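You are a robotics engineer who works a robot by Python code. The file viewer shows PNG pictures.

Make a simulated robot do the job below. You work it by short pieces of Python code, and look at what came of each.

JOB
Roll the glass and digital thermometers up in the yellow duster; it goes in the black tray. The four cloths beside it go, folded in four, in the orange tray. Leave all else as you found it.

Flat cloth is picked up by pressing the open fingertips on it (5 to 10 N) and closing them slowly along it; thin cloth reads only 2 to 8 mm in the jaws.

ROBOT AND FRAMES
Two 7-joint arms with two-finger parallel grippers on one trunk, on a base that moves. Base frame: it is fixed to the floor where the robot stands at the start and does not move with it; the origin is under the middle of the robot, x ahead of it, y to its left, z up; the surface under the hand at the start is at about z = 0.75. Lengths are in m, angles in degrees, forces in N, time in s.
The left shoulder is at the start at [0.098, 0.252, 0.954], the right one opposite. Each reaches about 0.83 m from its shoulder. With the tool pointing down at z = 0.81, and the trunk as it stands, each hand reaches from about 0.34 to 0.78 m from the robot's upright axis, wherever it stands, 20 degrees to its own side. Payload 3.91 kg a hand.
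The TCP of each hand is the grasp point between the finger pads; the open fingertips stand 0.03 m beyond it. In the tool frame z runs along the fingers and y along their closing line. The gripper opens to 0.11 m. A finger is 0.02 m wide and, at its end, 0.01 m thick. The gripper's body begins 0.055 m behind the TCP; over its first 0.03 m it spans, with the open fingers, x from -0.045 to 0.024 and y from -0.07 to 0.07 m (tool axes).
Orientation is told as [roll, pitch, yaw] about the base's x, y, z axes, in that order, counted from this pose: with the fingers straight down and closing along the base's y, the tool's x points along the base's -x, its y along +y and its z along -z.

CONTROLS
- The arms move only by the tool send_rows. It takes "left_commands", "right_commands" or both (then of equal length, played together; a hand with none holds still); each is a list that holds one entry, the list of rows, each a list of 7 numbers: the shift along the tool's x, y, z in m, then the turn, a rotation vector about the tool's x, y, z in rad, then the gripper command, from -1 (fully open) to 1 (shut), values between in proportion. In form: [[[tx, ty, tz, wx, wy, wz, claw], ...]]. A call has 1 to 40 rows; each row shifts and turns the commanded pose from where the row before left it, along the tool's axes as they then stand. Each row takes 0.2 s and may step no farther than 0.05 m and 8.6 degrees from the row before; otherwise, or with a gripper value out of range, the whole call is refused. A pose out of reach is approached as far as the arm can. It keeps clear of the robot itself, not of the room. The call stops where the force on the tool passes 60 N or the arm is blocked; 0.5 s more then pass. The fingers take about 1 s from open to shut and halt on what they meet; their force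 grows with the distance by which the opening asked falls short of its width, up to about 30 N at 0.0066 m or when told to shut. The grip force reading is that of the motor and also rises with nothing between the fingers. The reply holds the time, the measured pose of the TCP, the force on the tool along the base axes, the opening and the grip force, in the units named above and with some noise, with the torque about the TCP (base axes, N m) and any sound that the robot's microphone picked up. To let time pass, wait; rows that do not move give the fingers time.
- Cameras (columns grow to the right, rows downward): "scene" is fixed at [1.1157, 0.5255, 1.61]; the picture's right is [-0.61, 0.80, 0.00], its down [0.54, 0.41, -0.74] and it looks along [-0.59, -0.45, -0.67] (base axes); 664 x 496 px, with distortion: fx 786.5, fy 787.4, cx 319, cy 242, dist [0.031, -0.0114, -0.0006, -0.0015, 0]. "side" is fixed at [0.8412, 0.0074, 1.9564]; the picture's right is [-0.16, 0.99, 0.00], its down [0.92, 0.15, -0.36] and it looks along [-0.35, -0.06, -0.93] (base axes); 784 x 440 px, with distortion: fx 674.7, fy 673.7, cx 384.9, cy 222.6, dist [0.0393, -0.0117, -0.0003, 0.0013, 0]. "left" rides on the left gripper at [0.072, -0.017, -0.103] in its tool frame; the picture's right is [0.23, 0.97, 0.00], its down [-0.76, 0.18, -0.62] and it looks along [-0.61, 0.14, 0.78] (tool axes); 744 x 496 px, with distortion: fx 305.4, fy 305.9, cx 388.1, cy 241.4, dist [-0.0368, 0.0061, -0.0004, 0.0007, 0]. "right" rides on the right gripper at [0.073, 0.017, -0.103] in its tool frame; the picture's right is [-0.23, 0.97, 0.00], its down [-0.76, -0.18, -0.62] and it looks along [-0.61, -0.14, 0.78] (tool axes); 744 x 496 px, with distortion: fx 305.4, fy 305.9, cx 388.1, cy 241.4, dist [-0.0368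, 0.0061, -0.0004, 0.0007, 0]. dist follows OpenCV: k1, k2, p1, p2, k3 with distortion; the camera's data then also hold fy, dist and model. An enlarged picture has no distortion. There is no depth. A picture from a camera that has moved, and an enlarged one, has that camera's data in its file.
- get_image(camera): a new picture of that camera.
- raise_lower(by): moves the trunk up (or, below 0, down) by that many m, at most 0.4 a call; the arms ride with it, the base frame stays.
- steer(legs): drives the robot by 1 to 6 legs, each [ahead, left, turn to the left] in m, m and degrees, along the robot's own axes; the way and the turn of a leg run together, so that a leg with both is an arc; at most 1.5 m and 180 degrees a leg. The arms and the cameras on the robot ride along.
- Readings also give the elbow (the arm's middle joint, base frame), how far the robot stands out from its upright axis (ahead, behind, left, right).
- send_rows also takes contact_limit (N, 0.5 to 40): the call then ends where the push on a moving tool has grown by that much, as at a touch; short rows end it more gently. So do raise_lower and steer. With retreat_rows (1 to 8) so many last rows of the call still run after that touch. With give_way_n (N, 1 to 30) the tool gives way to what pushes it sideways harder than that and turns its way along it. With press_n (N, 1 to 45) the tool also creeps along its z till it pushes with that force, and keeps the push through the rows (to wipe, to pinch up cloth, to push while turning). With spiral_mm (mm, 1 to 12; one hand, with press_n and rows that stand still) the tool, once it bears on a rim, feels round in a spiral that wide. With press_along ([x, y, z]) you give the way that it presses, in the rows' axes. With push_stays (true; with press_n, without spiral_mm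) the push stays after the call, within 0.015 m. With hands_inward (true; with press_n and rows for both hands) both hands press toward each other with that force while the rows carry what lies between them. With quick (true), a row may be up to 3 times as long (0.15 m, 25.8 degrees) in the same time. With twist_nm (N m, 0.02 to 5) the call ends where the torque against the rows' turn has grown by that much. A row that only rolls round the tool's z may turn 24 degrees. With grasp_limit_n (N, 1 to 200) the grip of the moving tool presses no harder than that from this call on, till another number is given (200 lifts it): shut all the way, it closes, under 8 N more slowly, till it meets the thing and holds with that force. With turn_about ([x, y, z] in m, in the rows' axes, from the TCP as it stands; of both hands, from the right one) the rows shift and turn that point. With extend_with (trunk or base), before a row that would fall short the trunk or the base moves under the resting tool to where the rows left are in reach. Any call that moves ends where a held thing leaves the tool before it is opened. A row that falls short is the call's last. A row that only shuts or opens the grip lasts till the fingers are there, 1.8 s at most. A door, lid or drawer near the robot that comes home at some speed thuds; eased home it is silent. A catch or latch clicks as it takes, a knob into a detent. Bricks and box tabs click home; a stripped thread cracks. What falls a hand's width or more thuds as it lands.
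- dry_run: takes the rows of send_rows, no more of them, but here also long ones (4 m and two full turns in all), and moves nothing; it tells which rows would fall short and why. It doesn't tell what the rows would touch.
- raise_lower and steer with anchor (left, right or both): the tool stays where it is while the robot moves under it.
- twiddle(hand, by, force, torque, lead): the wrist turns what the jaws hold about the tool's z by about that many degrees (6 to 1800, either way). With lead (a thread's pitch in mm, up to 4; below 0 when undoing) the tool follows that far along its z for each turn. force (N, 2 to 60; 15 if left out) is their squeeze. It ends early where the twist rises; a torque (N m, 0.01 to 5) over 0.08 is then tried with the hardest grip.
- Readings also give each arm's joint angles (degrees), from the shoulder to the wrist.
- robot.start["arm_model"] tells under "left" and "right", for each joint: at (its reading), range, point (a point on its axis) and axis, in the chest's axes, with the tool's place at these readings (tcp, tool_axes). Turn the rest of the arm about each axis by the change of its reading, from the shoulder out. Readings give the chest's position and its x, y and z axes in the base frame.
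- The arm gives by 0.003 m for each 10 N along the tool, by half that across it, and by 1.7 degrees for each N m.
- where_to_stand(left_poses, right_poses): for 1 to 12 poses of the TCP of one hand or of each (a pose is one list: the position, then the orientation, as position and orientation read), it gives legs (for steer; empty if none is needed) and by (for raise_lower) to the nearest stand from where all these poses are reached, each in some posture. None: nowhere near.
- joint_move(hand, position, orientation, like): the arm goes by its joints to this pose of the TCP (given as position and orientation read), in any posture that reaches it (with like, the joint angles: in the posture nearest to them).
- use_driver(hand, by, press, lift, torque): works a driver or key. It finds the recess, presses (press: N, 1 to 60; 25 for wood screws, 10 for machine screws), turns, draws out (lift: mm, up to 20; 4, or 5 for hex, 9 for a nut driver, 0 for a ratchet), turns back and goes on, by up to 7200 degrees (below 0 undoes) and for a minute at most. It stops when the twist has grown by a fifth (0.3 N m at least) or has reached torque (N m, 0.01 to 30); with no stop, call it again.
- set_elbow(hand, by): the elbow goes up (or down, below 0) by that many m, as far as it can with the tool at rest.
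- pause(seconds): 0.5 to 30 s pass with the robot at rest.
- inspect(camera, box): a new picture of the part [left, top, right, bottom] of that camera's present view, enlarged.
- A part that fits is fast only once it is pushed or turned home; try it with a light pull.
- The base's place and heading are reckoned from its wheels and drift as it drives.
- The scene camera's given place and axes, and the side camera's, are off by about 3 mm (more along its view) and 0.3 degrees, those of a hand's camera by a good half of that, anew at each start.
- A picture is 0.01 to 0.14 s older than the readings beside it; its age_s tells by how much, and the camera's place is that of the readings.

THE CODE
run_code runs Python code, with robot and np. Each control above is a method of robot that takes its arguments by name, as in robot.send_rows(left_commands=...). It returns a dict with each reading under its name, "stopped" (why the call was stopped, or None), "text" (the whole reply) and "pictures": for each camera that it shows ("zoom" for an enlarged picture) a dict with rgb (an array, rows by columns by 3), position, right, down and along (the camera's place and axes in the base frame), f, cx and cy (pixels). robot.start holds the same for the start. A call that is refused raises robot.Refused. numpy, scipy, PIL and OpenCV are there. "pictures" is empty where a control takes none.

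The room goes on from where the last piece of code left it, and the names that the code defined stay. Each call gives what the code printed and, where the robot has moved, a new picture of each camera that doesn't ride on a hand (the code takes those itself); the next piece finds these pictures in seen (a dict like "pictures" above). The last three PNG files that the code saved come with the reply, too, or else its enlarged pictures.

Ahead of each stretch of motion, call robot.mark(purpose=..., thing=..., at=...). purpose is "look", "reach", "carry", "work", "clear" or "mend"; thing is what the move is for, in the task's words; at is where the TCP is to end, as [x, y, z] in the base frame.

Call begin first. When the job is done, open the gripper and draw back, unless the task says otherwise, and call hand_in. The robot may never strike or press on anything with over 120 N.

Request:
begin()

```text
The code runs in /workdir/runs/start0.
time_s: 0.0
left_position: [0.3913, 0.1785, 0.9546]
left_orientation: [0.2, -0.4, -0.3]
left_wrist_force: [0.0, 0.0, 0.0]
left_ft_torque: [0.0, 0.0, 0.0]
left_opening: 0.11
left_gripper_force: 0.0
left_joint angles: [155.5, 45.8, -83.2, 123.4, 120.4, -100.8, 81.3]
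left_elbow: [0.322, 0.47, 1.0729]
right_position: [0.3899, -0.1823, 0.976]
right_orientation: [0.0, -0.3, 0.4]
right_wrist_force: [0.0, 0.0, 0.0]
right_ft_torque: [0.0, 0.0, 0.0]
right_opening: 0.11
right_gripper_force: 0.1
right_joint angles: [157.3, 45.9, -81.7, 121.3, -57.1, 103.1, -99.6]
right_elbow: [0.317, -0.4702, 1.08]
trunk travel left (down, up): [-0.213, 0.302]
robot x, y, heading: [0.0009, -0.0021, -0.2]
stands out: [0.44, 0.32, 0.54, 0.54]
chest position: [0.0824, -0.0001, 0.9661]
chest axes: [[0.7854, 0.0, -0.619], [0.0, 1.0, 0.0], [0.619, 0.0, 0.7854]]
at 0 s; pictures: scene, side
```

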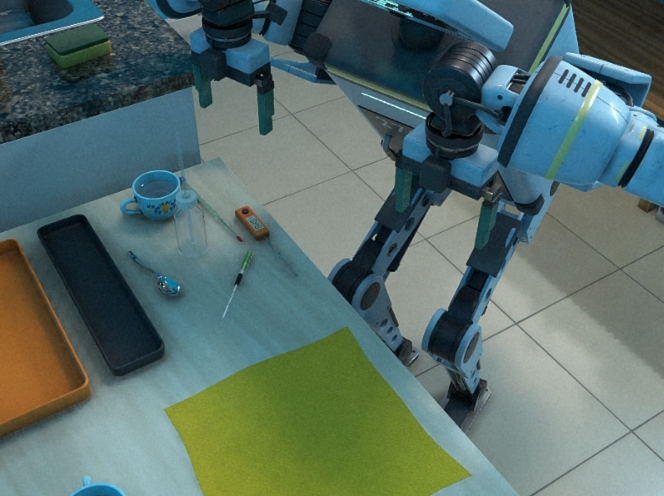

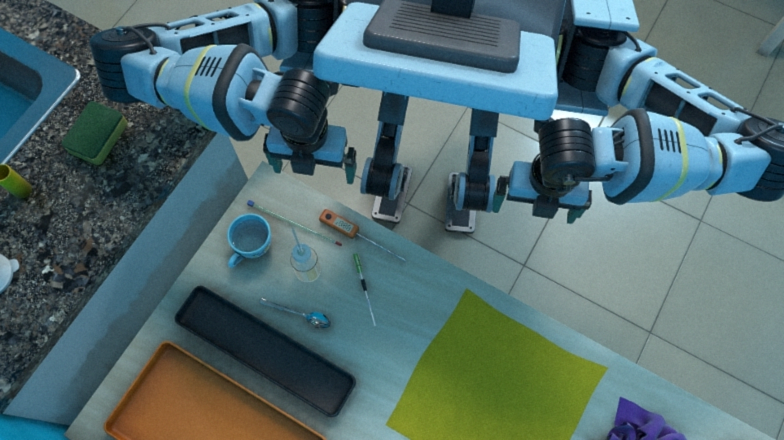

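```python
import numpy as np, cv2, json
from PIL import Image
print(robot.start.keys())
print(robot.start['text'])
print(robot.start['arm_model'])
for k,v in robot.start['pictures'].items():
    print(k,{a:(b if a!='rgb' else b.shape) for a,b in v.items()})
L=robot.get_image(camera='left'); R=robot.get_image(camera='right')
print(L['text'])
print(L.keys())
Image.fromarray(L['pictures']['left']['rgb']).save('l.png')
Image.fromarray(R['pictures']['right']['rgb']).save('r.png')
print({a:(b if a!='rgb' else b.shape) for a,b in L['pictures']['left'].items()})
```

```text
dict_keys(['stopped', 'text', 'time_s', 'left_position', 'left_orientation', 'left_wrist_force', 'left_ft_torque', 'left_opening', 'left_gripper_force', 'left_joint angles', 'left_elbow', 'right_position', 'right_orientation', 'right_wrist_force', 'right_ft_torque', 'right_opening', 'right_gripper_force', 'right_joint angles', 'right_elbow', 'trunk travel left (down, up)', 'robot x, y, heading', 'stands out', 'chest position', 'chest axes', 'pictures', 'arm_model'])
time_s: 0.0
left_position: [0.3913, 0.1785, 0.9546]
left_orientation: [0.2, -0.4, -0.3]
left_wrist_force: [0.0, 0.0, 0.0]
left_ft_torque: [0.0, 0.0, 0.0]
left_opening: 0.11
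left_gripper_force: 0.0
left_joint angles: [155.5, 45.8, -83.2, 123.4, 120.4, -100.8, 81.3]
left_elbow: [0.322, 0.47, 1.0729]
right_position: [0.3899, -0.1823, 0.976]
right_orientation: [0.0, -0.3, 0.4]
right_wrist_force: [0.0, 0.0, 0.0]
right_ft_torque: [0.0, 0.0, 0.0]
right_opening: 0.11
right_gripper_force: 0.1
right_joint angles: [157.3, 45.9, -81.7, 121.3, -57.1, 103.1, -99.6]
right_elbow: [0.317, -0.4702, 1.08]
trunk travel left (down, up): [-0.213, 0.302]
robot x, y, heading: [0.0009, -0.0021, -0.2]
stands out: [0.44, 0.32, 0.54, 0.54]
chest position: [0.0824, -0.0001, 0.9661]
chest axes: [[0.7854, 0.0, -0.619], [0.0, 1.0, 0.0], [0.619, 0.0, 0.7854]]
{'left': {'at': [155.47, 45.82, -83.16, 123.43, 120.44, -100.81, 81.34], 'range': [[-66.0, 170.0], [-23.0, 147.0], [-147.0, 147.0], [2.0, 144.0], [-164.0, 164.0], [-115.0, 115.0], [-172.0, 172.0]], 'point': [[0.02, 0.182, 0.0], [0.02, 0.252, 0.0], [0.0489, 0.3236, 0.0633], [0.1219, 0.4699, 0.2319], [0.132, 0.3808, 0.2821], [0.1313, 0.1777, 0.3307], [0.1657, 0.1779, 0.2878]], 'axis': [[0.0, -1.0, 0.0], [-0.9097, 0.0, 0.4152], [-0.2894, -0.7172, -0.6339], [0.9387, -0.0829, -0.3346], [0.003, 0.9726, -0.2326], [-0.7728, -0.1453, -0.6177], [-0.6239, -0.004, 0.7815]], 'slides': [False, False, False, False, False, False, False], 'tcp': [0.2499, 0.1784, 0.1823], 'tool_axes': [[-0.7815, 0.0052, -0.6239], [0.0016, 1.0, 0.0064], [0.6239, 0.004, -0.7815]]}, 'right': {'at': [157.28, 45.87, -81.7, 121.28, -57.13, 103.08, -99.61], 'range': [[-66.0, 170.0], [-23.0, 147.0], [-147.0, 147.0], [2.0, 144.0], [-164.0, 164.0], [-115.0, 115.0], [-172.0, 172.0]], 'point': [[0.02, -0.182, 0.0], [0.02, -0.252, 0.0], [0.0469, -0.3237, 0.0641], [0.1138, -0.4702, 0.2351], [0.121, -0.3833, 0.2896], [0.117, -0.1825, 0.3468], [0.1513, -0.1825, 0.3038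]], 'axis': [[0.0, -1.0, 0.0], [0.9224, 0.0, -0.3863], [0.269, -0.7177, 0.6423], [-0.9527, -0.1005, 0.2867], [-0.019, 0.9615, 0.2741], [-0.7718, 0.1602, -0.6154], [0.6234, -0.0002, -0.7819]], 'slides': [False, False, False, False, False, False, False], 'tcp': [0.2355, -0.1825, 0.1982], 'tool_axes': [[-0.7819, -0.0068, -0.6234], [-0.0051, 1.0, -0.0044], [0.6234, -0.0002, -0.7819]]}}
scene {'position': array([1.1157, 0.5255, 1.61  ]), 'right': array([-0.6066,  0.795 ,  0.    ]), 'down': array([ 0.5362,  0.4091, -0.7383]), 'along': array([-0.587 , -0.4478, -0.6744]), 'f': 786.5, 'cx': 319.0, 'cy': 242.0, 'fy': 787.4, 'dist': array([ 0.031 , -0.0114, -0.0006, -0.0015,  0.    ]), 'model': 'radial', 'age_s': 0.071, 'rgb': (496, 664, 3)}
right {'position': array([ 0.3169, -0.1655,  1.0789]), 'right': array([0.22  , 0.9755, 0.001 ]), 'down': array([ 0.7593, -0.1718,  0.6277]), 'along': array([ 0.6125, -0.1374, -0.7784]), 'f': 305.4, 'cx': 388.1, 'cy': 241.4, 'fy': 305.9, 'dist': array([-0.0368,  0.0061, -0.0004,  0.0007,  0.    ]), 'model': 'radial', 'age_s': 0.039, 'rgb': (496, 744, 3)}
left {'position': array([0.3177, 0.1619, 1.0583]), 'right': array([-0.2228,  0.9748,  0.0022]), 'down': array([0.7583, 0.1719, 0.6289]), 'along': array([ 0.6127,  0.1419, -0.7775]), 'f': 305.4, 'cx': 388.1, 'cy': 241.4, 'fy': 305.9, 'dist': array([-0.0368,  0.0061, -0.0004,  0.0007,  0.    ]), 'model': 'radial', 'age_s': 0.035, 'rgb': (496, 744, 3)}
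side {'position': array([0.8412, 0.0074, 1.9564]), 'right': array([-0.1593,  0.9872,  0.    ]), 'down': array([ 0.9222,  0.1488, -0.3568]), 'along': array([-0.3523, -0.0568, -0.9342]), 'f': 674.7, 'cx': 384.9, 'cy': 222.6, 'fy': 673.7, 'dist': array([ 0.0393, -0.0117, -0.0003,  0.0013,  0.    ]), 'model': 'radial', 'age_s': 0.038, 'rgb': (440, 784, 3)}
taken
dict_keys(['stopped', 'text', 'taken', 'pictures'])
{'position': array([0.3177, 0.1619, 1.0583]), 'right': array([-0.2228,  0.9748,  0.0022]), 'down': array([0.7583, 0.1719, 0.6289]), 'along': array([ 0.6127,  0.1419, -0.7775]), 'f': 305.4, 'cx': 388.1, 'cy': 241.4, 'fy': 305.9, 'dist': array([-0.0368,  0.0061, -0.0004,  0.0007,  0.    ]), 'model': 'radial', 'age_s': 0.035, 'rgb': (496, 744, 3)}
at 0 s; pictures: l.png, r.png
```

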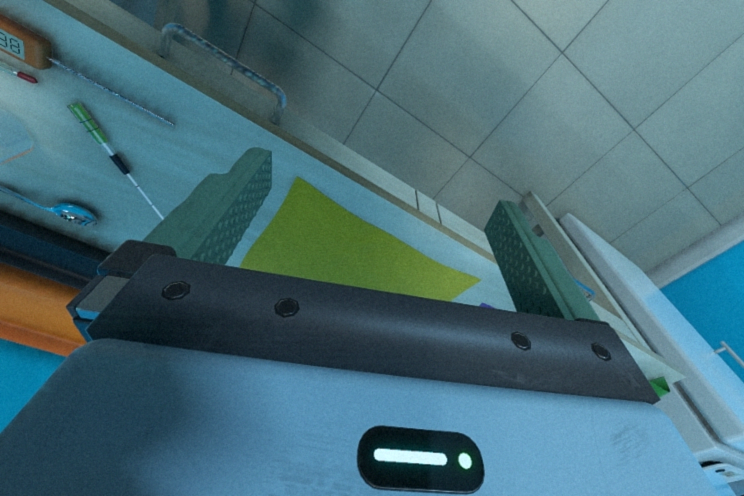

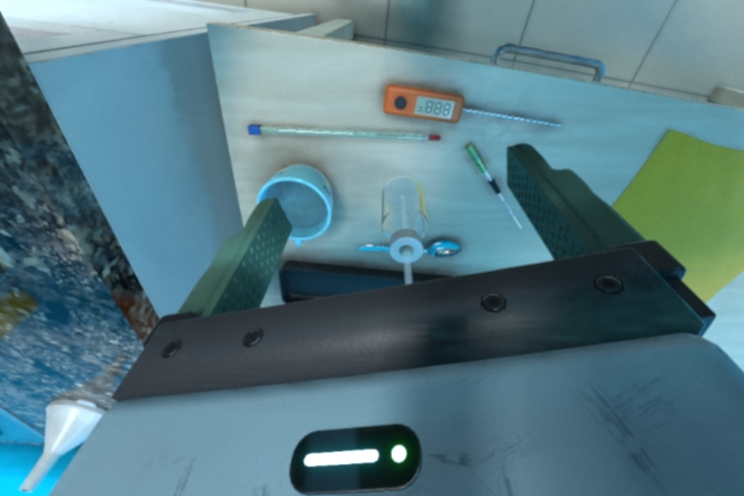

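```python
def save(p,name,scale=1):
    im=Image.fromarray(p['rgb'])
    if scale!=1: im=im.resize((int(im.width*scale),int(im.height*scale)),Image.LANCZOS)
    im.save(name)
def zoom(cam,box,name=None):
    r=robot.inspect(camera=cam,box=box)
    p=r['pictures']['zoom']
    if name: save(p,name)
    return p
z1=zoom('side',[210,160,430,340],'z1.png')
z2=zoom('side',[560,300,784,440],'z2.png')
z3=zoom('left',[440,180,744,496],'z3.png')
for z in (z1,z2,z3): print({a:(b if a!='rgb' else b.shape) for a,b in z.items()})
```

```text
{'position': array([0.8412, 0.0074, 1.9564]), 'right': array([-0.1593,  0.9872,  0.    ]), 'down': array([ 0.9222,  0.1488, -0.3568]), 'along': array([-0.3523, -0.0568, -0.9342]), 'f': 1661.7, 'cx': 551.4, 'cy': 154.2, 'age_s': 0.038, 'rgb': (443, 784, 3)}
{'position': array([0.8412, 0.0074, 1.9564]), 'right': array([-0.1593,  0.9872,  0.    ]), 'down': array([ 0.9222,  0.1488, -0.3568]), 'along': array([-0.3523, -0.0568, -0.9342]), 'f': 2140.8, 'cx': -474.1, 'cy': -242.9, 'age_s': 0.038, 'rgb': (443, 784, 3)}
{'position': array([0.3177, 0.1619, 1.0583]), 'right': array([-0.2228,  0.9748,  0.0022]), 'down': array([0.7583, 0.1719, 0.6289]), 'along': array([ 0.6127,  0.1419, -0.7775]), 'f': 460.5, 'cx': 117.2, 'cy': 95.9, 'age_s': 0.035, 'rgb': (500, 744, 3)}
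at 0 s; pictures: z1.png, z2.png, z3.png
```

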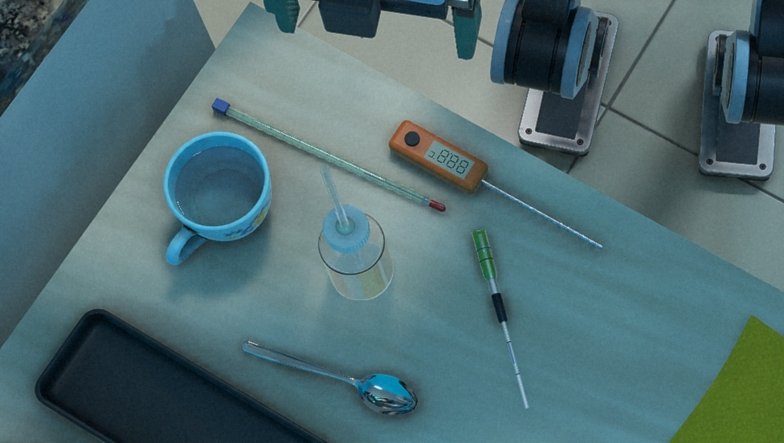

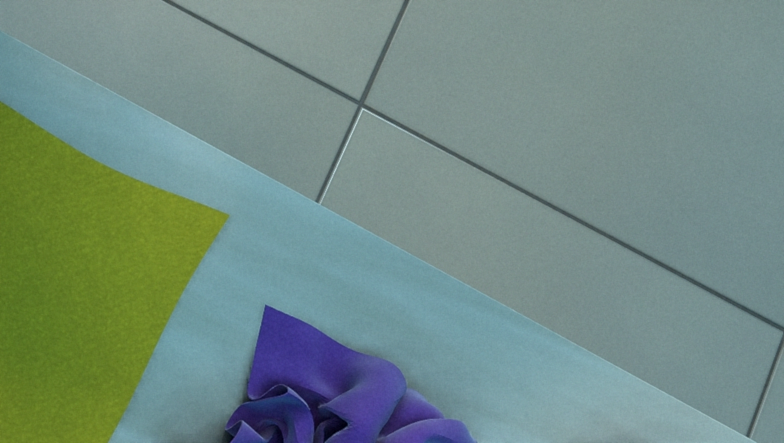

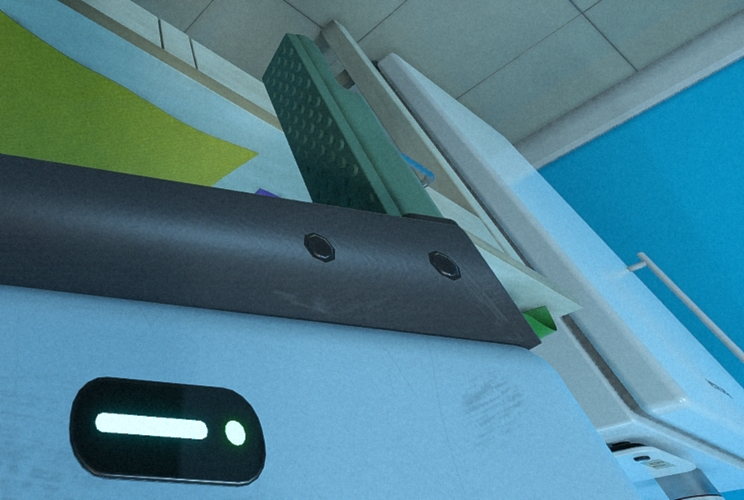

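```python
from scipy.spatial.transform import Rotation as Rot
def ray(p,uv):
    uv=np.atleast_2d(np.array(uv,float))
    K=np.array([[p['f'],0,p['cx']],[0,p.get('fy',p['f']),p['cy']],[0,0,1]])
    d=np.array(p.get('dist',np.zeros(5)),float)
    n=cv2.undistortPoints(uv.reshape(-1,1,2),K,d).reshape(-1,2)
    D=n[:,:1]*p['right']+n[:,1:]*p['down']+p['along']
    return D
def bp(p,uv,z=0.75):
    D=ray(p,uv); o=np.array(p['position'])
    t=(z-o[2])/D[:,2]
    P=o+D*t[:,None]
    return P[0] if np.ndim(uv)==1 else P
def proj(p,P):
    P=np.atleast_2d(np.array(P,float))-p['position']
    x=P@p['right'];y=P@p['down'];z=P@p['along']
    zz=np.where(z>1e-3,z,np.nan)
    x=x/zz;y=y/zz
    k1,k2,p1,p2,k3=p.get('dist',np.zeros(5))
    r2=x*x+y*y
    s=1+k1*r2+k2*r2**2+k3*r2**3
    xd=x*s+2*p1*x*y+p2*(r2+2*x*x); yd=y*s+p1*(r2+2*y*y)+2*p2*x*y
    return np.stack([p['f']*xd+p['cx'],p.get('fy',p['f'])*yd+p['cy']],1)
def tri(*obs):
    A=np.zeros((3,3));b=np.zeros(3);ls=[]
    for p,uv in obs:
        d=ray(p,uv)[0];d/=np.linalg.norm(d);M=np.eye(3)-np.outer(d,d)
        A+=M;b+=M@p['position'];ls.append((M,p['position']))
    X=np.linalg.solve(A,b)
    return X,[round(float(np.linalg.norm(M@(X-o))),4) for M,o in ls]
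np.set_printoptions(precision=4,suppress=True)
S0=robot.start['pictures']['side'];C0=robot.start['pictures']['scene'];L0=L['pictures']['left'];R0=R['pictures']['right']
print('duster corner A',tri((S0,(467,289)),(C0,(347,326)),(L0,(297,176)),(R0,(669,129))))
print('duster corner B',tri((S0,(607,368)),(C0,(472,475)),(L0,(481,280))))
print('duster corner C',tri((S0,(386,425)),(C0,(164,409))))
print('table corner',tri((S0,(262,162)),(C0,(219,157)),(R0,(207,24))))
print('dig tip',tri((z1,(602,246)),(C0,(297,275)),(L0,(174,124)),(R0,(562,125))))
print('glass red',tri((z1,(444,209)),(C0,(242,240)),(L0,(37,81)),(R0,(441,138))))
print('glass blue',tri((z1,(220,106)),(R0,(254,130))))
for uv in [(262,162),(784,440),(640,362),(66,434)]: print(uv,bp(S0,uv))
print(bp(z2,[(0,30),(752,438)]))
```

```text
duster corner A (array([0.4898, 0.102 , 0.7561]), [0.0039, 0.0027, 0.0024, 0.0045])
duster corner B (array([0.5948, 0.3608, 0.7576]), [0.0013, 0.001, 0.0006])
duster corner C (array([ 0.753 , -0.0047,  0.7591]), [0.0004, 0.0004])
table corner (array([ 0.298 , -0.3266,  0.7528]), [0.0013, 0.0016, 0.0017])
dig tip (array([ 0.4563, -0.0164,  0.7632]), [0.0019, 0.0027, 0.0025, 0.0034])
glass red (array([ 0.4445, -0.1392,  0.7577]), [0.0018, 0.0026, 0.0027, 0.0031])
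glass blue (array([ 0.3912, -0.3267,  0.759 ]), [0.0003, 0.0003])
(262, 162) [ 0.2981 -0.3267  0.75  ]
(784, 440) [0.6662 0.6575 0.75  ]
(640, 362) [0.5746 0.4193 0.75  ]
(66, 434) [ 0.8515 -0.5386  0.75  ]
[[0.5087 0.23   0.75  ]
 [0.6682 0.6475 0.75  ]]
at 0 s; pictures: none, as the robot has not moved
```

```python
O=np.array([0.298,-0.3267]); TH=np.degrees(np.arctan2(0.6475+0.3267,0.6682-0.298))-90
print(TH)
U=np.array([np.cos(np.radians(TH)),np.sin(np.radians(TH))]);V=np.array([-U[1],U[0]])
def W(u,v,z=0.75): 
    q=O+u*U+v*V; return np.array([q[0],q[1],z])
def T(P):
    P=np.array(P,float); q=P[...,:2]-O
    out=np.stack([q@U,q@V],-1)
    return np.concatenate([out,P[...,2:3]],-1) if P.shape[-1]==3 else out
def topdown(p,u0,u1,v0,v1,s=1000,z=0.752,grid=0.1,name=None):
    # image: columns = v, rows = u  (seen from above, robot at the top)
    us=np.arange(u0,u1,1/s);vs=np.arange(v0,v1,1/s)
    VV,UU=np.meshgrid(vs,us)
    XY=O+UU[...,None]*U+VV[...,None]*V
    P=np.concatenate([XY,np.full(UU.shape+(1,),z)],-1).reshape(-1,3)
    uv=np.nan_to_num(proj(p,P),nan=-1e4)
    d=P-p['position']; rr=np.hypot(d@p['right'],d@p['down'])/np.maximum(d@p['along'],1e-6)
    uv[rr>1.8]=-1e4
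    uv=uv.reshape(UU.shape+(2,)).astype(np.float32)
    im=cv2.remap(p['rgb'],uv[...,0],uv[...,1],cv2.INTER_CUBIC)
    raw=im.copy()
    if grid:
        ov=im.copy()
        for u in np.arange(np.ceil(u0/grid-1e-6)*grid,u1,grid):
            y=int(round((u-u0)*s));cv2.line(ov,(0,y),(im.shape[1],y),(255,255,255),1)
        for v in np.arange(np.ceil(v0/grid-1e-6)*grid,v1,grid):
            x=int(round((v-v0)*s));cv2.line(ov,(x,0),(x,im.shape[0]),(255,255,255),1)
        im=cv2.addWeighted(ov,0.3,im,0.7,0)
        for u in np.arange(np.ceil(u0/grid-1e-6)*grid,u1,grid):
            y=int(round((u-u0)*s));cv2.putText(im,'u%.2f'%u,(2,y-2),0,0.4,(255,255,0),1)
        for v in np.arange(np.ceil(v0/grid-1e-6)*grid,v1,grid):
            x=int(round((v-v0)*s));cv2.putText(im,'%.2f'%v,(x+2,12),0,0.4,(255,255,0),1)
    if name: Image.fromarray(im).save(name)
    return raw if not name and not grid else im
topdown(S0,-0.1,0.8,-0.1,1.2,s=900,name='a.png')
topdown(C0,-0.1,0.8,-0.1,1.2,s=900,name='b.png')
topdown(L0,-0.3,0.8,-0.1,2.6,s=500,name='c.png')
print(T([0,0]))
```

```text
-20.80699658096998
[-0.3946  0.1995]
at 0 s; pictures: a.png, b.png, c.png
```

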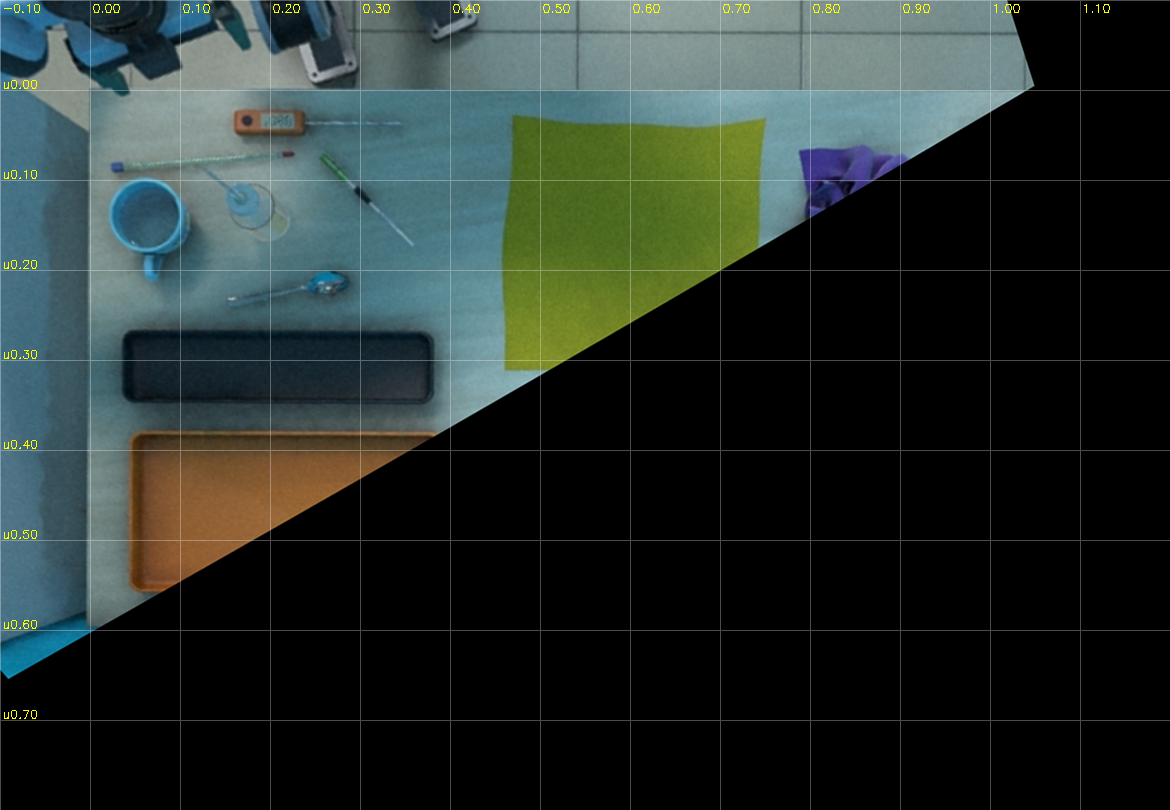

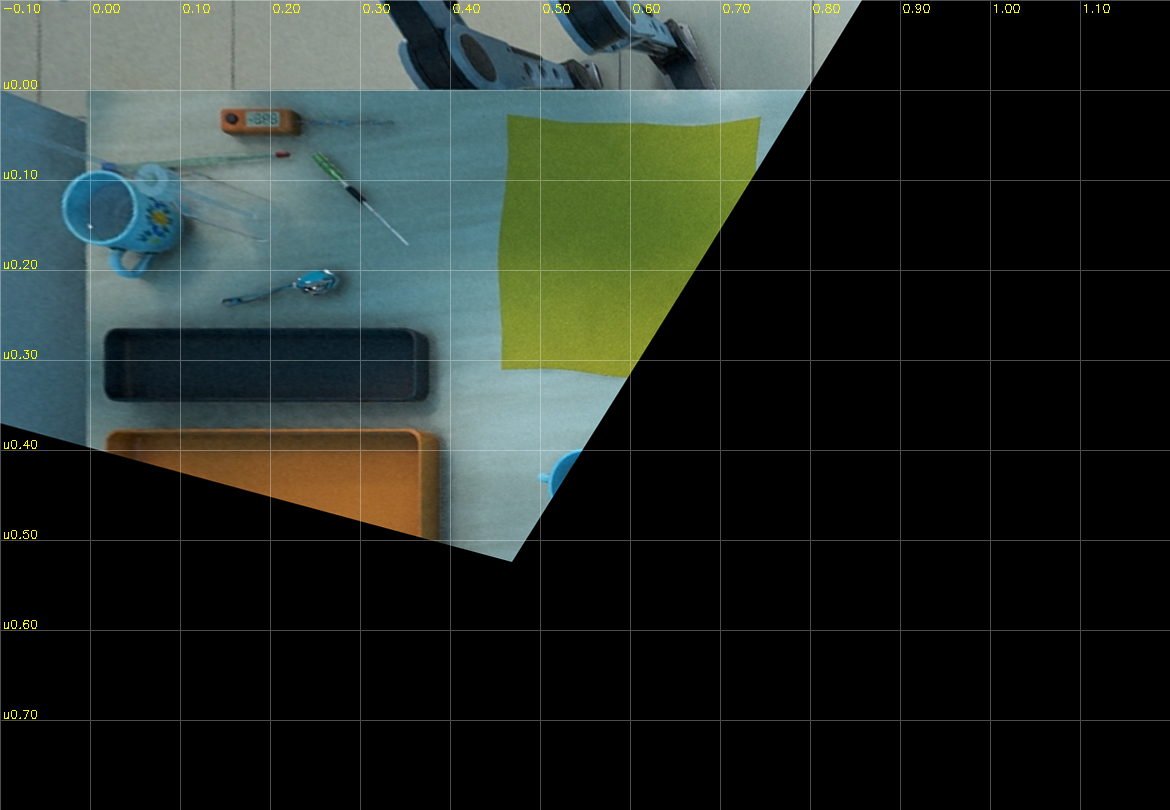

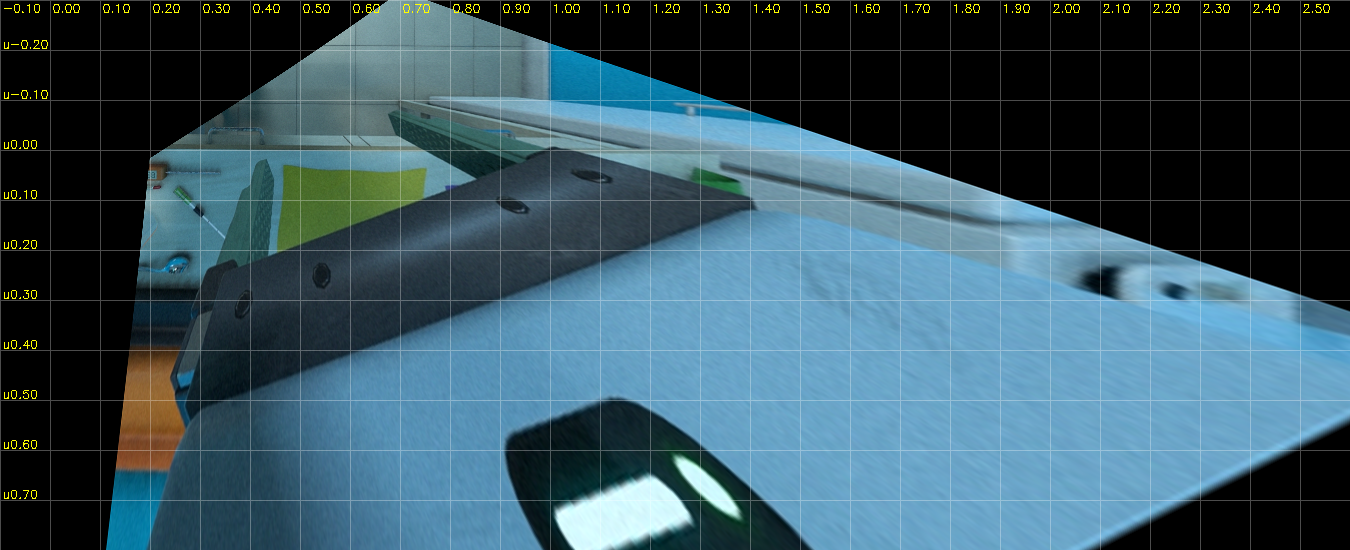

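```python
z4=zoom('side',[310,195,420,335],'z1.png')
z5=zoom('left',[490,170,640,330],'z2.png')
z6=zoom('right',[230,60,590,260],'z3.png')
```

```text
at 0 s; pictures: z1.png, z2.png, z3.png
```

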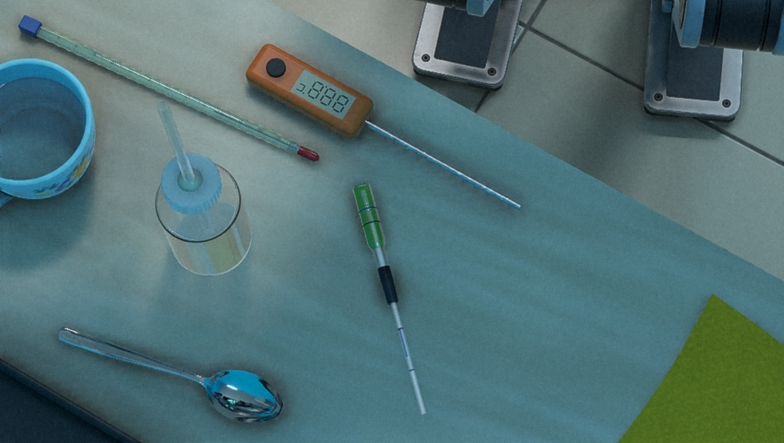

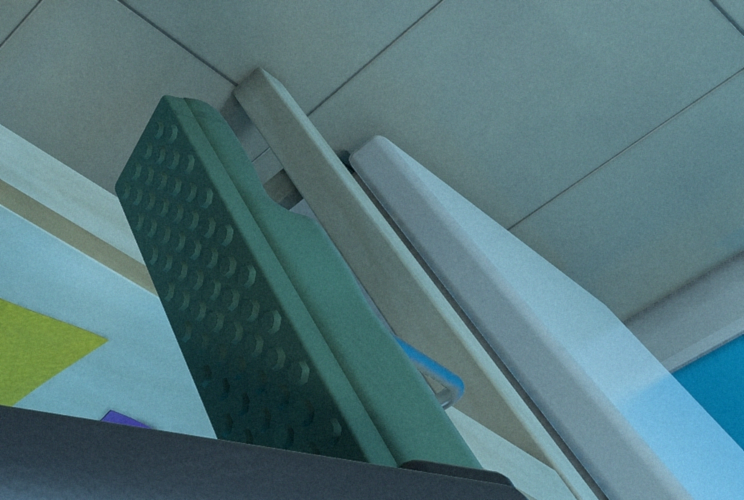

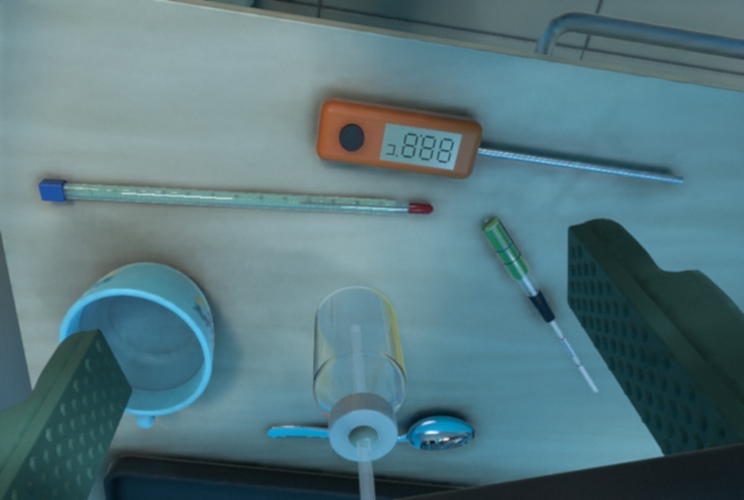

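```python
def tt(*o):
    X,e=tri(*o); return T(X),e
c1=zoom('scene',[110,130,320,330],'z1.png')
c2=zoom('scene',[0,200,230,440],'z2.png')
s2=zoom('side',[90,270,380,440],'z3.png')
```

```text
at 0 s; pictures: z1.png, z2.png, z3.png
```

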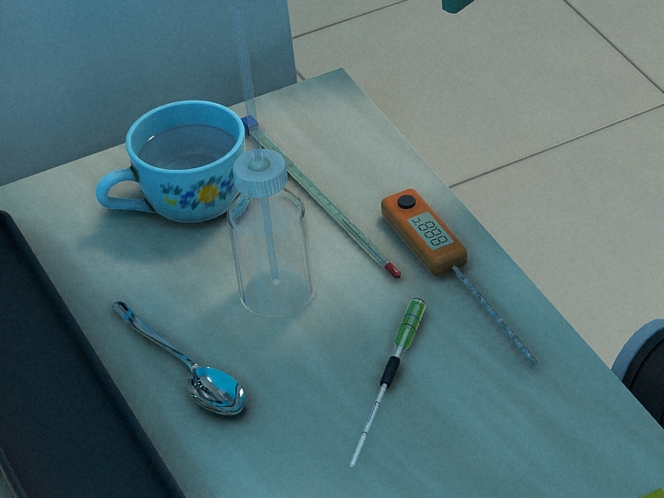

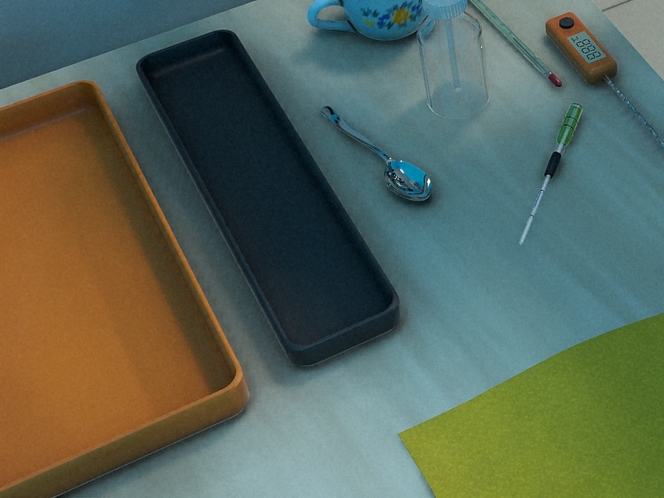

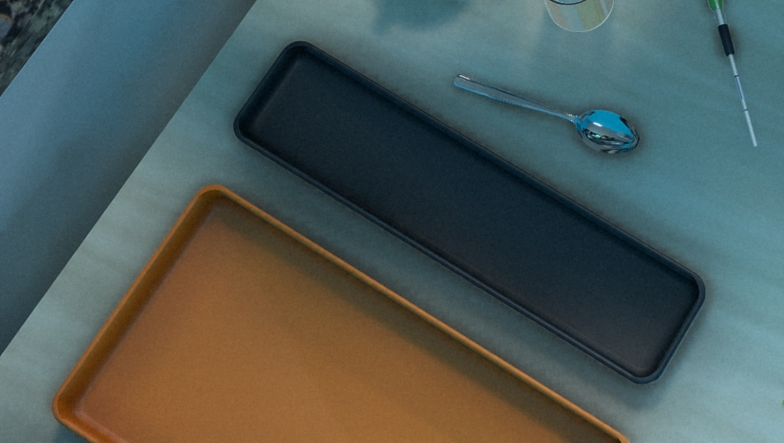

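```python
print('straw top',tt((z4,(163,101)),(c1,(238,5))))
print('bottle cap',tt((z4,(190,179)),(c1,(259,163)),(z6,(363,440))))
print('cup rim ctr',tt((z1,(217,186)),(c1,(186,138))))
print('button',tt((z4,(276,67)),(c1,(406,201)),(z6,(351,137))))
print('button',tt((z4,(276,67)),(c1,(406,201))))
print('probe root',tt((z4,(367,124)),(c1,(455,268)),(z6,(480,151))))
print('probe tip',tt((z4,(520,206)),(c1,(535,362)),(z6,(683,180))))
print('probe tip',tt((z4,(520,206)),(c1,(535,362))))
print('red end',tt((z4,(319,158)),(c1,(399,276)),(z6,(433,209))))
print('red end',tt((z4,(319,158)),(c1,(399,276))))
print('blue',tt((z4,(31,26)),(c1,(250,123)),(z6,(52,190))))
print('pipette top',tt((z4,(362,184)),(c1,(419,299)),(z6,(488,218))))
print('pipette tip',tt((z4,(423,414)),(c1,(352,465)),(z6,(597,391))))
print('pipette tip',tt((z4,(423,414)),(c1,(352,465))))
print('black c1',tt((s2,(299,42)),(c2,(233,32))))
print('black c2',tt((s2,(234,130)),(c2,(138,63))))
print('black c3',tt((s2,(704,287)),(c2,(398,303))))
print('black c4',tt((s2,(645,382)),(c2,(296,352))))
print('orange c1',tt((s2,(212,185)),(c2,(94,83))))
for nm,p,pts in [('dig',z4,[(268,42),(245,78),(357,138),(375,102)]),('dig',z6,[(322,97),(315,158),(474,179),(483,120)])]:
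    print(nm,T(bp(p,pts,0.765)))
print(T(bp(s2,[(53,408),(212,185),(628,440)],0.78)))
```

```text
straw top (array([0.143 , 0.1978, 0.9763]), [0.0006, 0.0006])
bottle cap (array([0.1445, 0.1998, 0.8629]), [0.0005, 0.0011, 0.0014])
cup rim ctr (array([0.1532, 0.0867, 0.8099]), [0.0006, 0.0006])
button (array([0.0388, 0.1795, 0.7709]), [0.0007, 0.0024, 0.0021])
button (array([0.0408, 0.1808, 0.774 ]), [0.0011, 0.0011])
probe root (array([0.0388, 0.2437, 0.7606]), [0.0009, 0.0015, 0.0023])
probe tip (array([0.0386, 0.3476, 0.7631]), [0.0009, 0.0029, 0.0036])
probe tip (array([0.0411, 0.3478, 0.7653]), [0.0009, 0.0009])
red end (array([0.0712, 0.2288, 0.7575]), [0.0004, 0.0022, 0.0022])
red end (array([0.0729, 0.2295, 0.7599]), [0.0008, 0.0008])
blue (array([0.0872, 0.0335, 0.7596]), [0.0009, 0.0015, 0.0009])
pipette top (array([0.072 , 0.2586, 0.7598]), [0.0018, 0.0029, 0.003])
pipette tip (array([0.172 , 0.3612, 0.7593]), [0.002, 0.0018, 0.0037])
pipette tip (array([0.1736, 0.3604, 0.7604]), [0.0002, 0.0002])
black c1 (array([0.2703, 0.0507, 0.7721]), [0.0007, 0.0007])
black c2 (array([0.3442, 0.0487, 0.7729]), [0.0003, 0.0003])
black c3 (array([0.2736, 0.3808, 0.7784]), [0.0011, 0.0011])
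black c4 (array([0.3442, 0.3779, 0.7712]), [0.0009, 0.0009])
orange c1 (array([0.3811, 0.0605, 0.7786]), [0.0007, 0.0007])
dig [[0.0257 0.1659 0.765 ]
 [0.0523 0.1662 0.765 ]
 [0.0515 0.2438 0.765 ]
 [0.0267 0.2414 0.765 ]]
dig [[0.0231 0.1646 0.765 ]
 [0.0502 0.1649 0.765 ]
 [0.049  0.2446 0.765 ]
 [0.0221 0.2409 0.765 ]]
[[0.5486 0.0586 0.78  ]
 [0.3818 0.061  0.78  ]
 [0.3812 0.388  0.78  ]]
at 0 s; pictures: none, as the robot has not moved
```

```python
g1=zoom('scene',[150,0,330,150],'z1.png')
g2=zoom('scene',[310,20,664,440],'z2.png')
g3=zoom('side',[80,0,420,230],'z3.png')
print('knee R',tri((S0,(381,178)),(C0,(358,285))))
print('knee L',tri((S0,(480,190)),(C0,(455,338))))
print('counter corner',tt((S0,(219,131)),(C0,(194,71))))
print(robot.where_to_stand(left_poses=[list(W(0.1,0.67,0.78))+[0,0,TH-90]],right_poses=[list(W(0.08,0.11,0.78))+[0,0,TH+90],list(W(0.1,0.54,0.78))+[0,0,TH+90]]))
```

```text
knee R (array([ 0.1481, -0.1125,  0.4307]), [0.0023, 0.0023])
knee L (array([0.1513, 0.1286, 0.439 ]), [0.0045, 0.0045])
counter corner (array([ 0.0331, -0.0204,  0.9271]), [0.0116, 0.0116])
{'stopped': None, 'text': 'legs: [[0.075, 0.075, 0.0]]\nby: -0.1', 'legs': [[0.075, 0.075, 0.0]], 'by': -0.1, 'pictures': {}}
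at 0 s; pictures: scene, side, z1.png, z2.png, z3.png
```

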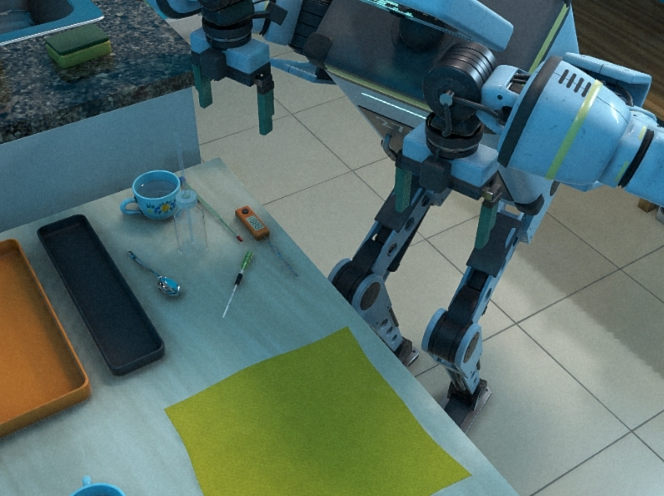

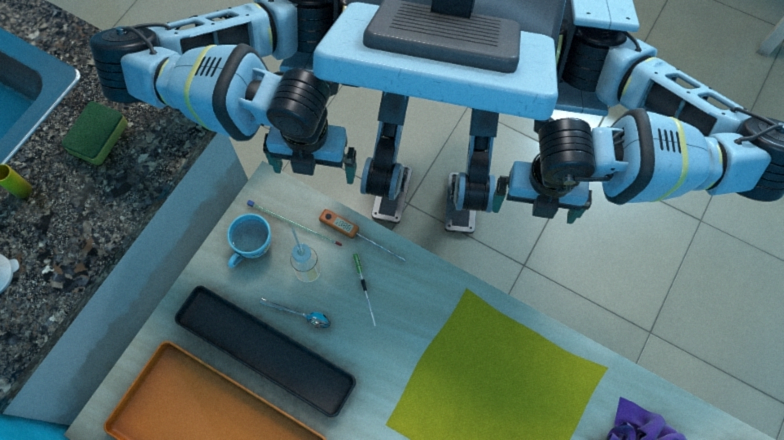

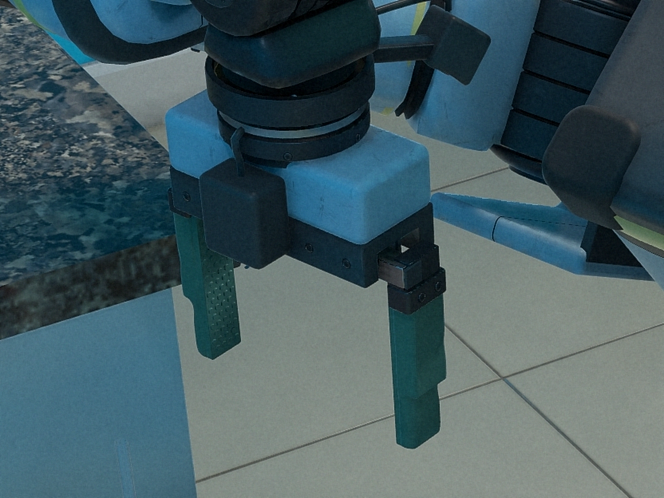

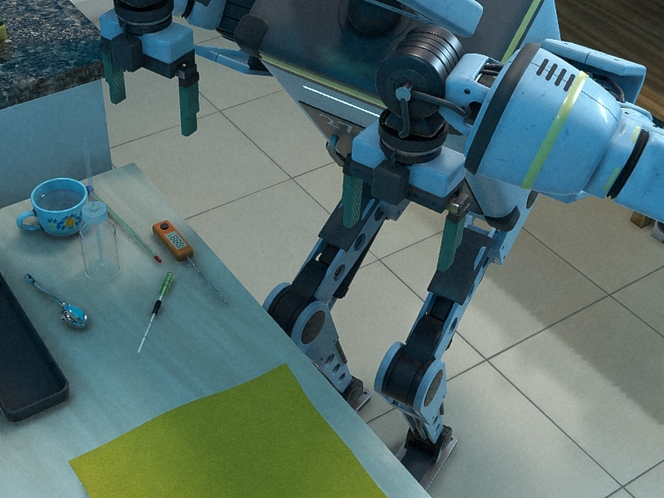

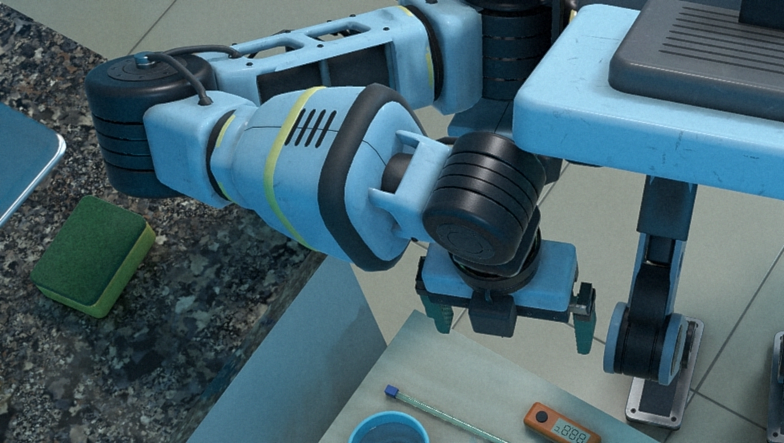

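```python
from scipy.optimize import least_squares
AM=robot.start['arm_model']
R00=np.diag([-1.,1,-1])
def rpy2R(o): return Rot.from_euler('xyz',o,degrees=True).as_matrix()@R00
def R2rpy(R): return Rot.from_matrix(R@R00).as_euler('xyz',degrees=True)
def Rx(a): return Rot.from_euler('x',a,degrees=True).as_matrix()
def Ry(a): return Rot.from_euler('y',a,degrees=True).as_matrix()
def Rz(a): return Rot.from_euler('z',a,degrees=True).as_matrix()
def rod(ax,a):
    K=np.array([[0,-ax[2],ax[1]],[ax[2],0,-ax[0]],[-ax[1],ax[0],0]])
    return np.eye(3)+np.sin(a)*K+(1-np.cos(a))*K@K
AMp={h:(np.array(AM[h]['point']),np.array(AM[h]['axis'])/np.linalg.norm(AM[h]['axis'],axis=1)[:,None],np.array(AM[h]['at']),np.array(AM[h]['tcp']),np.array(AM[h]['tool_axes']).T,np.array(AM[h]['range'])) for h in AM}
def fk(h,q,chest):
    pts,axs,q0,tcp,Rt,_=AMp[h]
    Rc=np.eye(3);tc=np.zeros(3);J=[];A=[]
    for i in range(7):
        J.append(Rc@pts[i]+tc);A.append(Rc@axs[i])
        Ri=rod(axs[i],np.radians(q[i]-q0[i]))
        tc=tc+Rc@(pts[i]-Ri@pts[i]);Rc=Rc@Ri
    cp,cR=chest
    return cp+cR@(Rc@tcp+tc),cR@Rc@Rt,np.array(J)@cR.T+cp,np.array(A)@cR.T
ST=dict(robot.start)
def chest_of(s): return np.array(s['chest position']),np.array(s['chest axes']).T
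for h in ('left','right'):
    p,Rr,J,A=fk(h,ST[h+'_joint angles'],chest_of(ST));print(p,R2rpy(Rr),J[3],J[5])
def ik(h,p,R,chest,q0,wq=1e-4,qref=None):
    rng=AMp[h][5]; qref=np.array(q0 if qref is None else qref,float)
    def f(q):
        pp,RR,_,_=fk(h,q,chest)
        return np.concatenate([(pp-p),0.2*Rot.from_matrix(RR@R.T).as_rotvec(),wq*0.1*(q-qref)])
    r=least_squares(f,np.clip(q0,rng[:,0]+1.1,rng[:,1]-1.1),bounds=(rng[:,0]+1,rng[:,1]-1))
    return r.x,np.linalg.norm(r.fun[:6])
# orientation in table axes: yaw about the tool, lu = wrist leans toward +u, lv = wrist leans toward +v
def Rt(yaw=0,lu=0,lv=0): return Ry(lu)@Rx(-lv)@Rz(yaw)@R00
ch0=(np.array([0.0824,0,0.9661]),np.array(ST['chest axes']).T)
def rel(u,v,z,st): return np.array([u-st[0],v-st[1],z])
st=(-0.39,0.58)
def chain(h,poses,st,chest=ch0,q=None):
    q=np.array(ST[h+'_joint angles'] if q is None else q,float)
    for (u,v,z,yaw,lu,lv) in poses:
        q,e=ik(h,rel(u,v,z,st),Rt(yaw,lu,lv),chest,q)
        _,_,J,_=fk(h,q,chest)
        print(h,(u,v,z,yaw,lu,lv),np.round(q),round(e,4),'elbow',J[3]+[st[0],st[1],0])
chain('right',[(0.04,0.3,0.9,-45,0,0),(0.04,0.21,0.78,-90,0,0),(0.08,0.125,0.78,-90,0,0),(0.13,0.6,0.78,-90,0,0),(0.04,0.53,0.78,-90,0,0),(0.11,0.53,0.78,-90,-50,0),(0.16,0.53,0.78,-90,0,0),(0.17,0.53,0.78,-90,50,0),(0.17,0.53,0.78,-90,50,-15)],st)
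chain('left',[(0.04,0.7,0.9,-45,0,0),(0.04,0.685,0.78,-90,0,0),(0.11,0.685,0.78,-90,-50,0),(0.16,0.685,0.78,-90,0,0),(0.17,0.685,0.78,-90,50,0),(0.17,0.685,0.78,-90,50,15)],st)
```

```text
[0.3918 0.1783 0.9546] [ 0.2454 -0.3972 -0.3117] [0.3217 0.4697 1.0729] [0.3903 0.1775 1.1446]
[ 0.3899 -0.1828  0.9761] [-0.0272 -0.312   0.3745] [ 0.3172 -0.4704  1.0803] [ 0.3888 -0.1827  1.1661]
right (0.04, 0.3, 0.9, -45, 0, 0) [152.  62. -91. 123. -70. 100. -73.] 0.0 elbow [-0.1253  0.0474  1.0256]
right (0.04, 0.21, 0.78, -90, 0, 0) [ 141.   78. -101.  124.  -87.   90.  -44.] 0.0 elbow [-0.1941  0.0089  0.9703]
right (0.08, 0.125, 0.78, -90, 0, 0) [ 141.   80. -102.  108.  -88.   90.  -62.] 0.0 elbow [-0.2047  0.0057  0.9673]
right (0.13, 0.6, 0.78, -90, 0, 0) [136.   9. -96.  88. -82.  85. -12.] 0.0 elbow [0.0392 0.3059 0.9932]
right (0.04, 0.53, 0.78, -90, 0, 0) [138.  23. -97. 116. -84.  83.   2.] 0.0 elbow [0.0219 0.2235 1.0017]
right (0.11, 0.53, 0.78, -90, -50, 0) [ 138.   20. -109.  129. -140.   92.   25.] 0.0 elbow [0.0285 0.2434 0.9972]
right (0.16, 0.53, 0.78, -90, 0, 0) [127.  19. -85.  90. -91.  94. -19.] 0.0 elbow [0.0329 0.2496 0.9481]
right (0.17, 0.53, 0.78, -90, 50, 0) [ 137.  -10. -146.   33.  -11.  114.  -61.] 0.0093 elbow [0.0331 0.4013 0.9802]
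right (0.17, 0.53, 0.78, -90, 50, -15) [ 138.   -3. -141.   39.   -5.  107.  -57.] 0.0 elbow [0.039  0.3626 0.9849]
left (0.04, 0.7, 0.9, -45, 0, 0) [145.  35. -84. 118. 110. -97.  40.] 0.0 elbow [-0.0161  0.9994  1.0405]
left (0.04, 0.685, 0.78, -90, 0, 0) [133.  34. -92. 122.  94. -88.  -2.] 0.0 elbow [0.0011 0.9911 0.9762]
left (0.11, 0.685, 0.78, -90, -50, 0) [ 131.   32. -103.  135.   34.  -94.   16.] 0.0 elbow [0.0048 0.9856 0.9593]
left (0.16, 0.685, 0.78, -90, 0, 0) [124.  27. -81.  95.  87. -97. -22.] 0.0 elbow [0.0176 0.9564 0.9343]
left (0.17, 0.685, 0.78, -90, 50, 0) [ 139.   -3. -143.   39.  163. -114.  -63.] 0.0029 elbow [0.0386 0.7987 0.99  ]
left (0.17, 0.685, 0.78, -90, 50, 15) [ 137.    8. -131.   46.  163. -106.  -56.] 0.0 elbow [0.0399 0.853  0.9866]
at 0 s; pictures: none, as the robot has not moved
```

```python
Oh=O.copy(); THh=TH     # table frame as the robot reckons it (updated after drives)
def Wh(u,v,z):
    Uh=np.array([np.cos(np.radians(THh)),np.sin(np.radians(THh))]);Vh=np.array([-Uh[1],Uh[0]])
    q=Oh+u*Uh+v*Vh; return np.array([q[0],q[1],z])
def Th(P):
    P=np.array(P,float);Uh=np.array([np.cos(np.radians(THh)),np.sin(np.radians(THh))]);Vh=np.array([-Uh[1],Uh[0]])
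    q=P[...,:2]-Oh; out=np.stack([q@Uh,q@Vh],-1)
    return np.concatenate([out,P[...,2:3]],-1) if P.shape[-1]==3 else out
def upd(r):
    global ST
    for k,v in r.items():
        if k not in('pictures','text'): ST[k]=v
    return r
def leg_to(u,v,dh=0):
    x,y,hd=ST['robot x, y, heading']
    d=Wh(u,v,0)[:2]-[x,y]; th=np.radians(THh+dh-hd)
    d=Rz(-hd)[:2,:2]@d
    if abs(th)>1e-4:
        M=np.array([[np.sin(th),-(1-np.cos(th))],[1-np.cos(th),np.sin(th)]])/th
        d=np.linalg.solve(M,d)
    return [float(d[0]),float(d[1]),float(np.degrees(th))]
lg=leg_to(-0.375,0.59);print(lg)
robot.mark(purpose='reach',thing='glass thermometer',at=list(Wh(0.079,0.13,0.78)))
r=upd(robot.steer(legs=[lg]));print(r['text']);print(r['pictures'].keys())
print(Th(ST['robot x, y, heading'][:2]))
L1=robot.get_image(camera='left')['pictures']['left'];R1=robot.get_image(camera='right')['pictures']['right']
save(L1,'l.png');save(R1,'r.png')
```

```text
[0.08834621973602937, 0.384627887180659, -20.60699658096998]
time_s: 3.9
left_position: [0.5853, 0.4009, 0.9543]
left_orientation: [0.2, -0.3, -20.7]
left_wrist_force: [0.3, 0.3, -0.2]
left_ft_torque: [-0.05, 0.03, 0.01]
left_opening: 0.11
left_gripper_force: 0.2
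left_joint angles: [155.5, 45.8, -83.2, 123.4, 120.4, -100.8, 81.3]
left_elbow: [0.621, 0.6979, 1.073]
right_position: [0.4585, 0.0629, 0.9761]
right_orientation: [-0.1, -0.3, -20.0]
right_wrist_force: [0.1, 0.0, 0.0]
right_ft_torque: [-0.01, 0.02, -0.01]
right_opening: 0.11
right_gripper_force: 0.0
right_joint angles: [157.3, 45.9, -81.7, 121.3, -57.1, 103.1, -99.6]
right_elbow: [0.2902, -0.182, 1.08]
trunk travel left (down, up): [-0.213, 0.302]
robot x, y, heading: [0.1549, 0.3686, -20.5]
stands out: [0.44, 0.32, 0.54, 0.54]
chest position: [0.2335, 0.3412, 0.966]
chest axes: [[0.7359, -0.2734, -0.6195], [0.3478, 0.9376, -0.0006], [0.581, -0.215, 0.785]]
dict_keys([])
[-0.3808  0.5991]
at 4 s; pictures: scene, side, l.png, r.png
```

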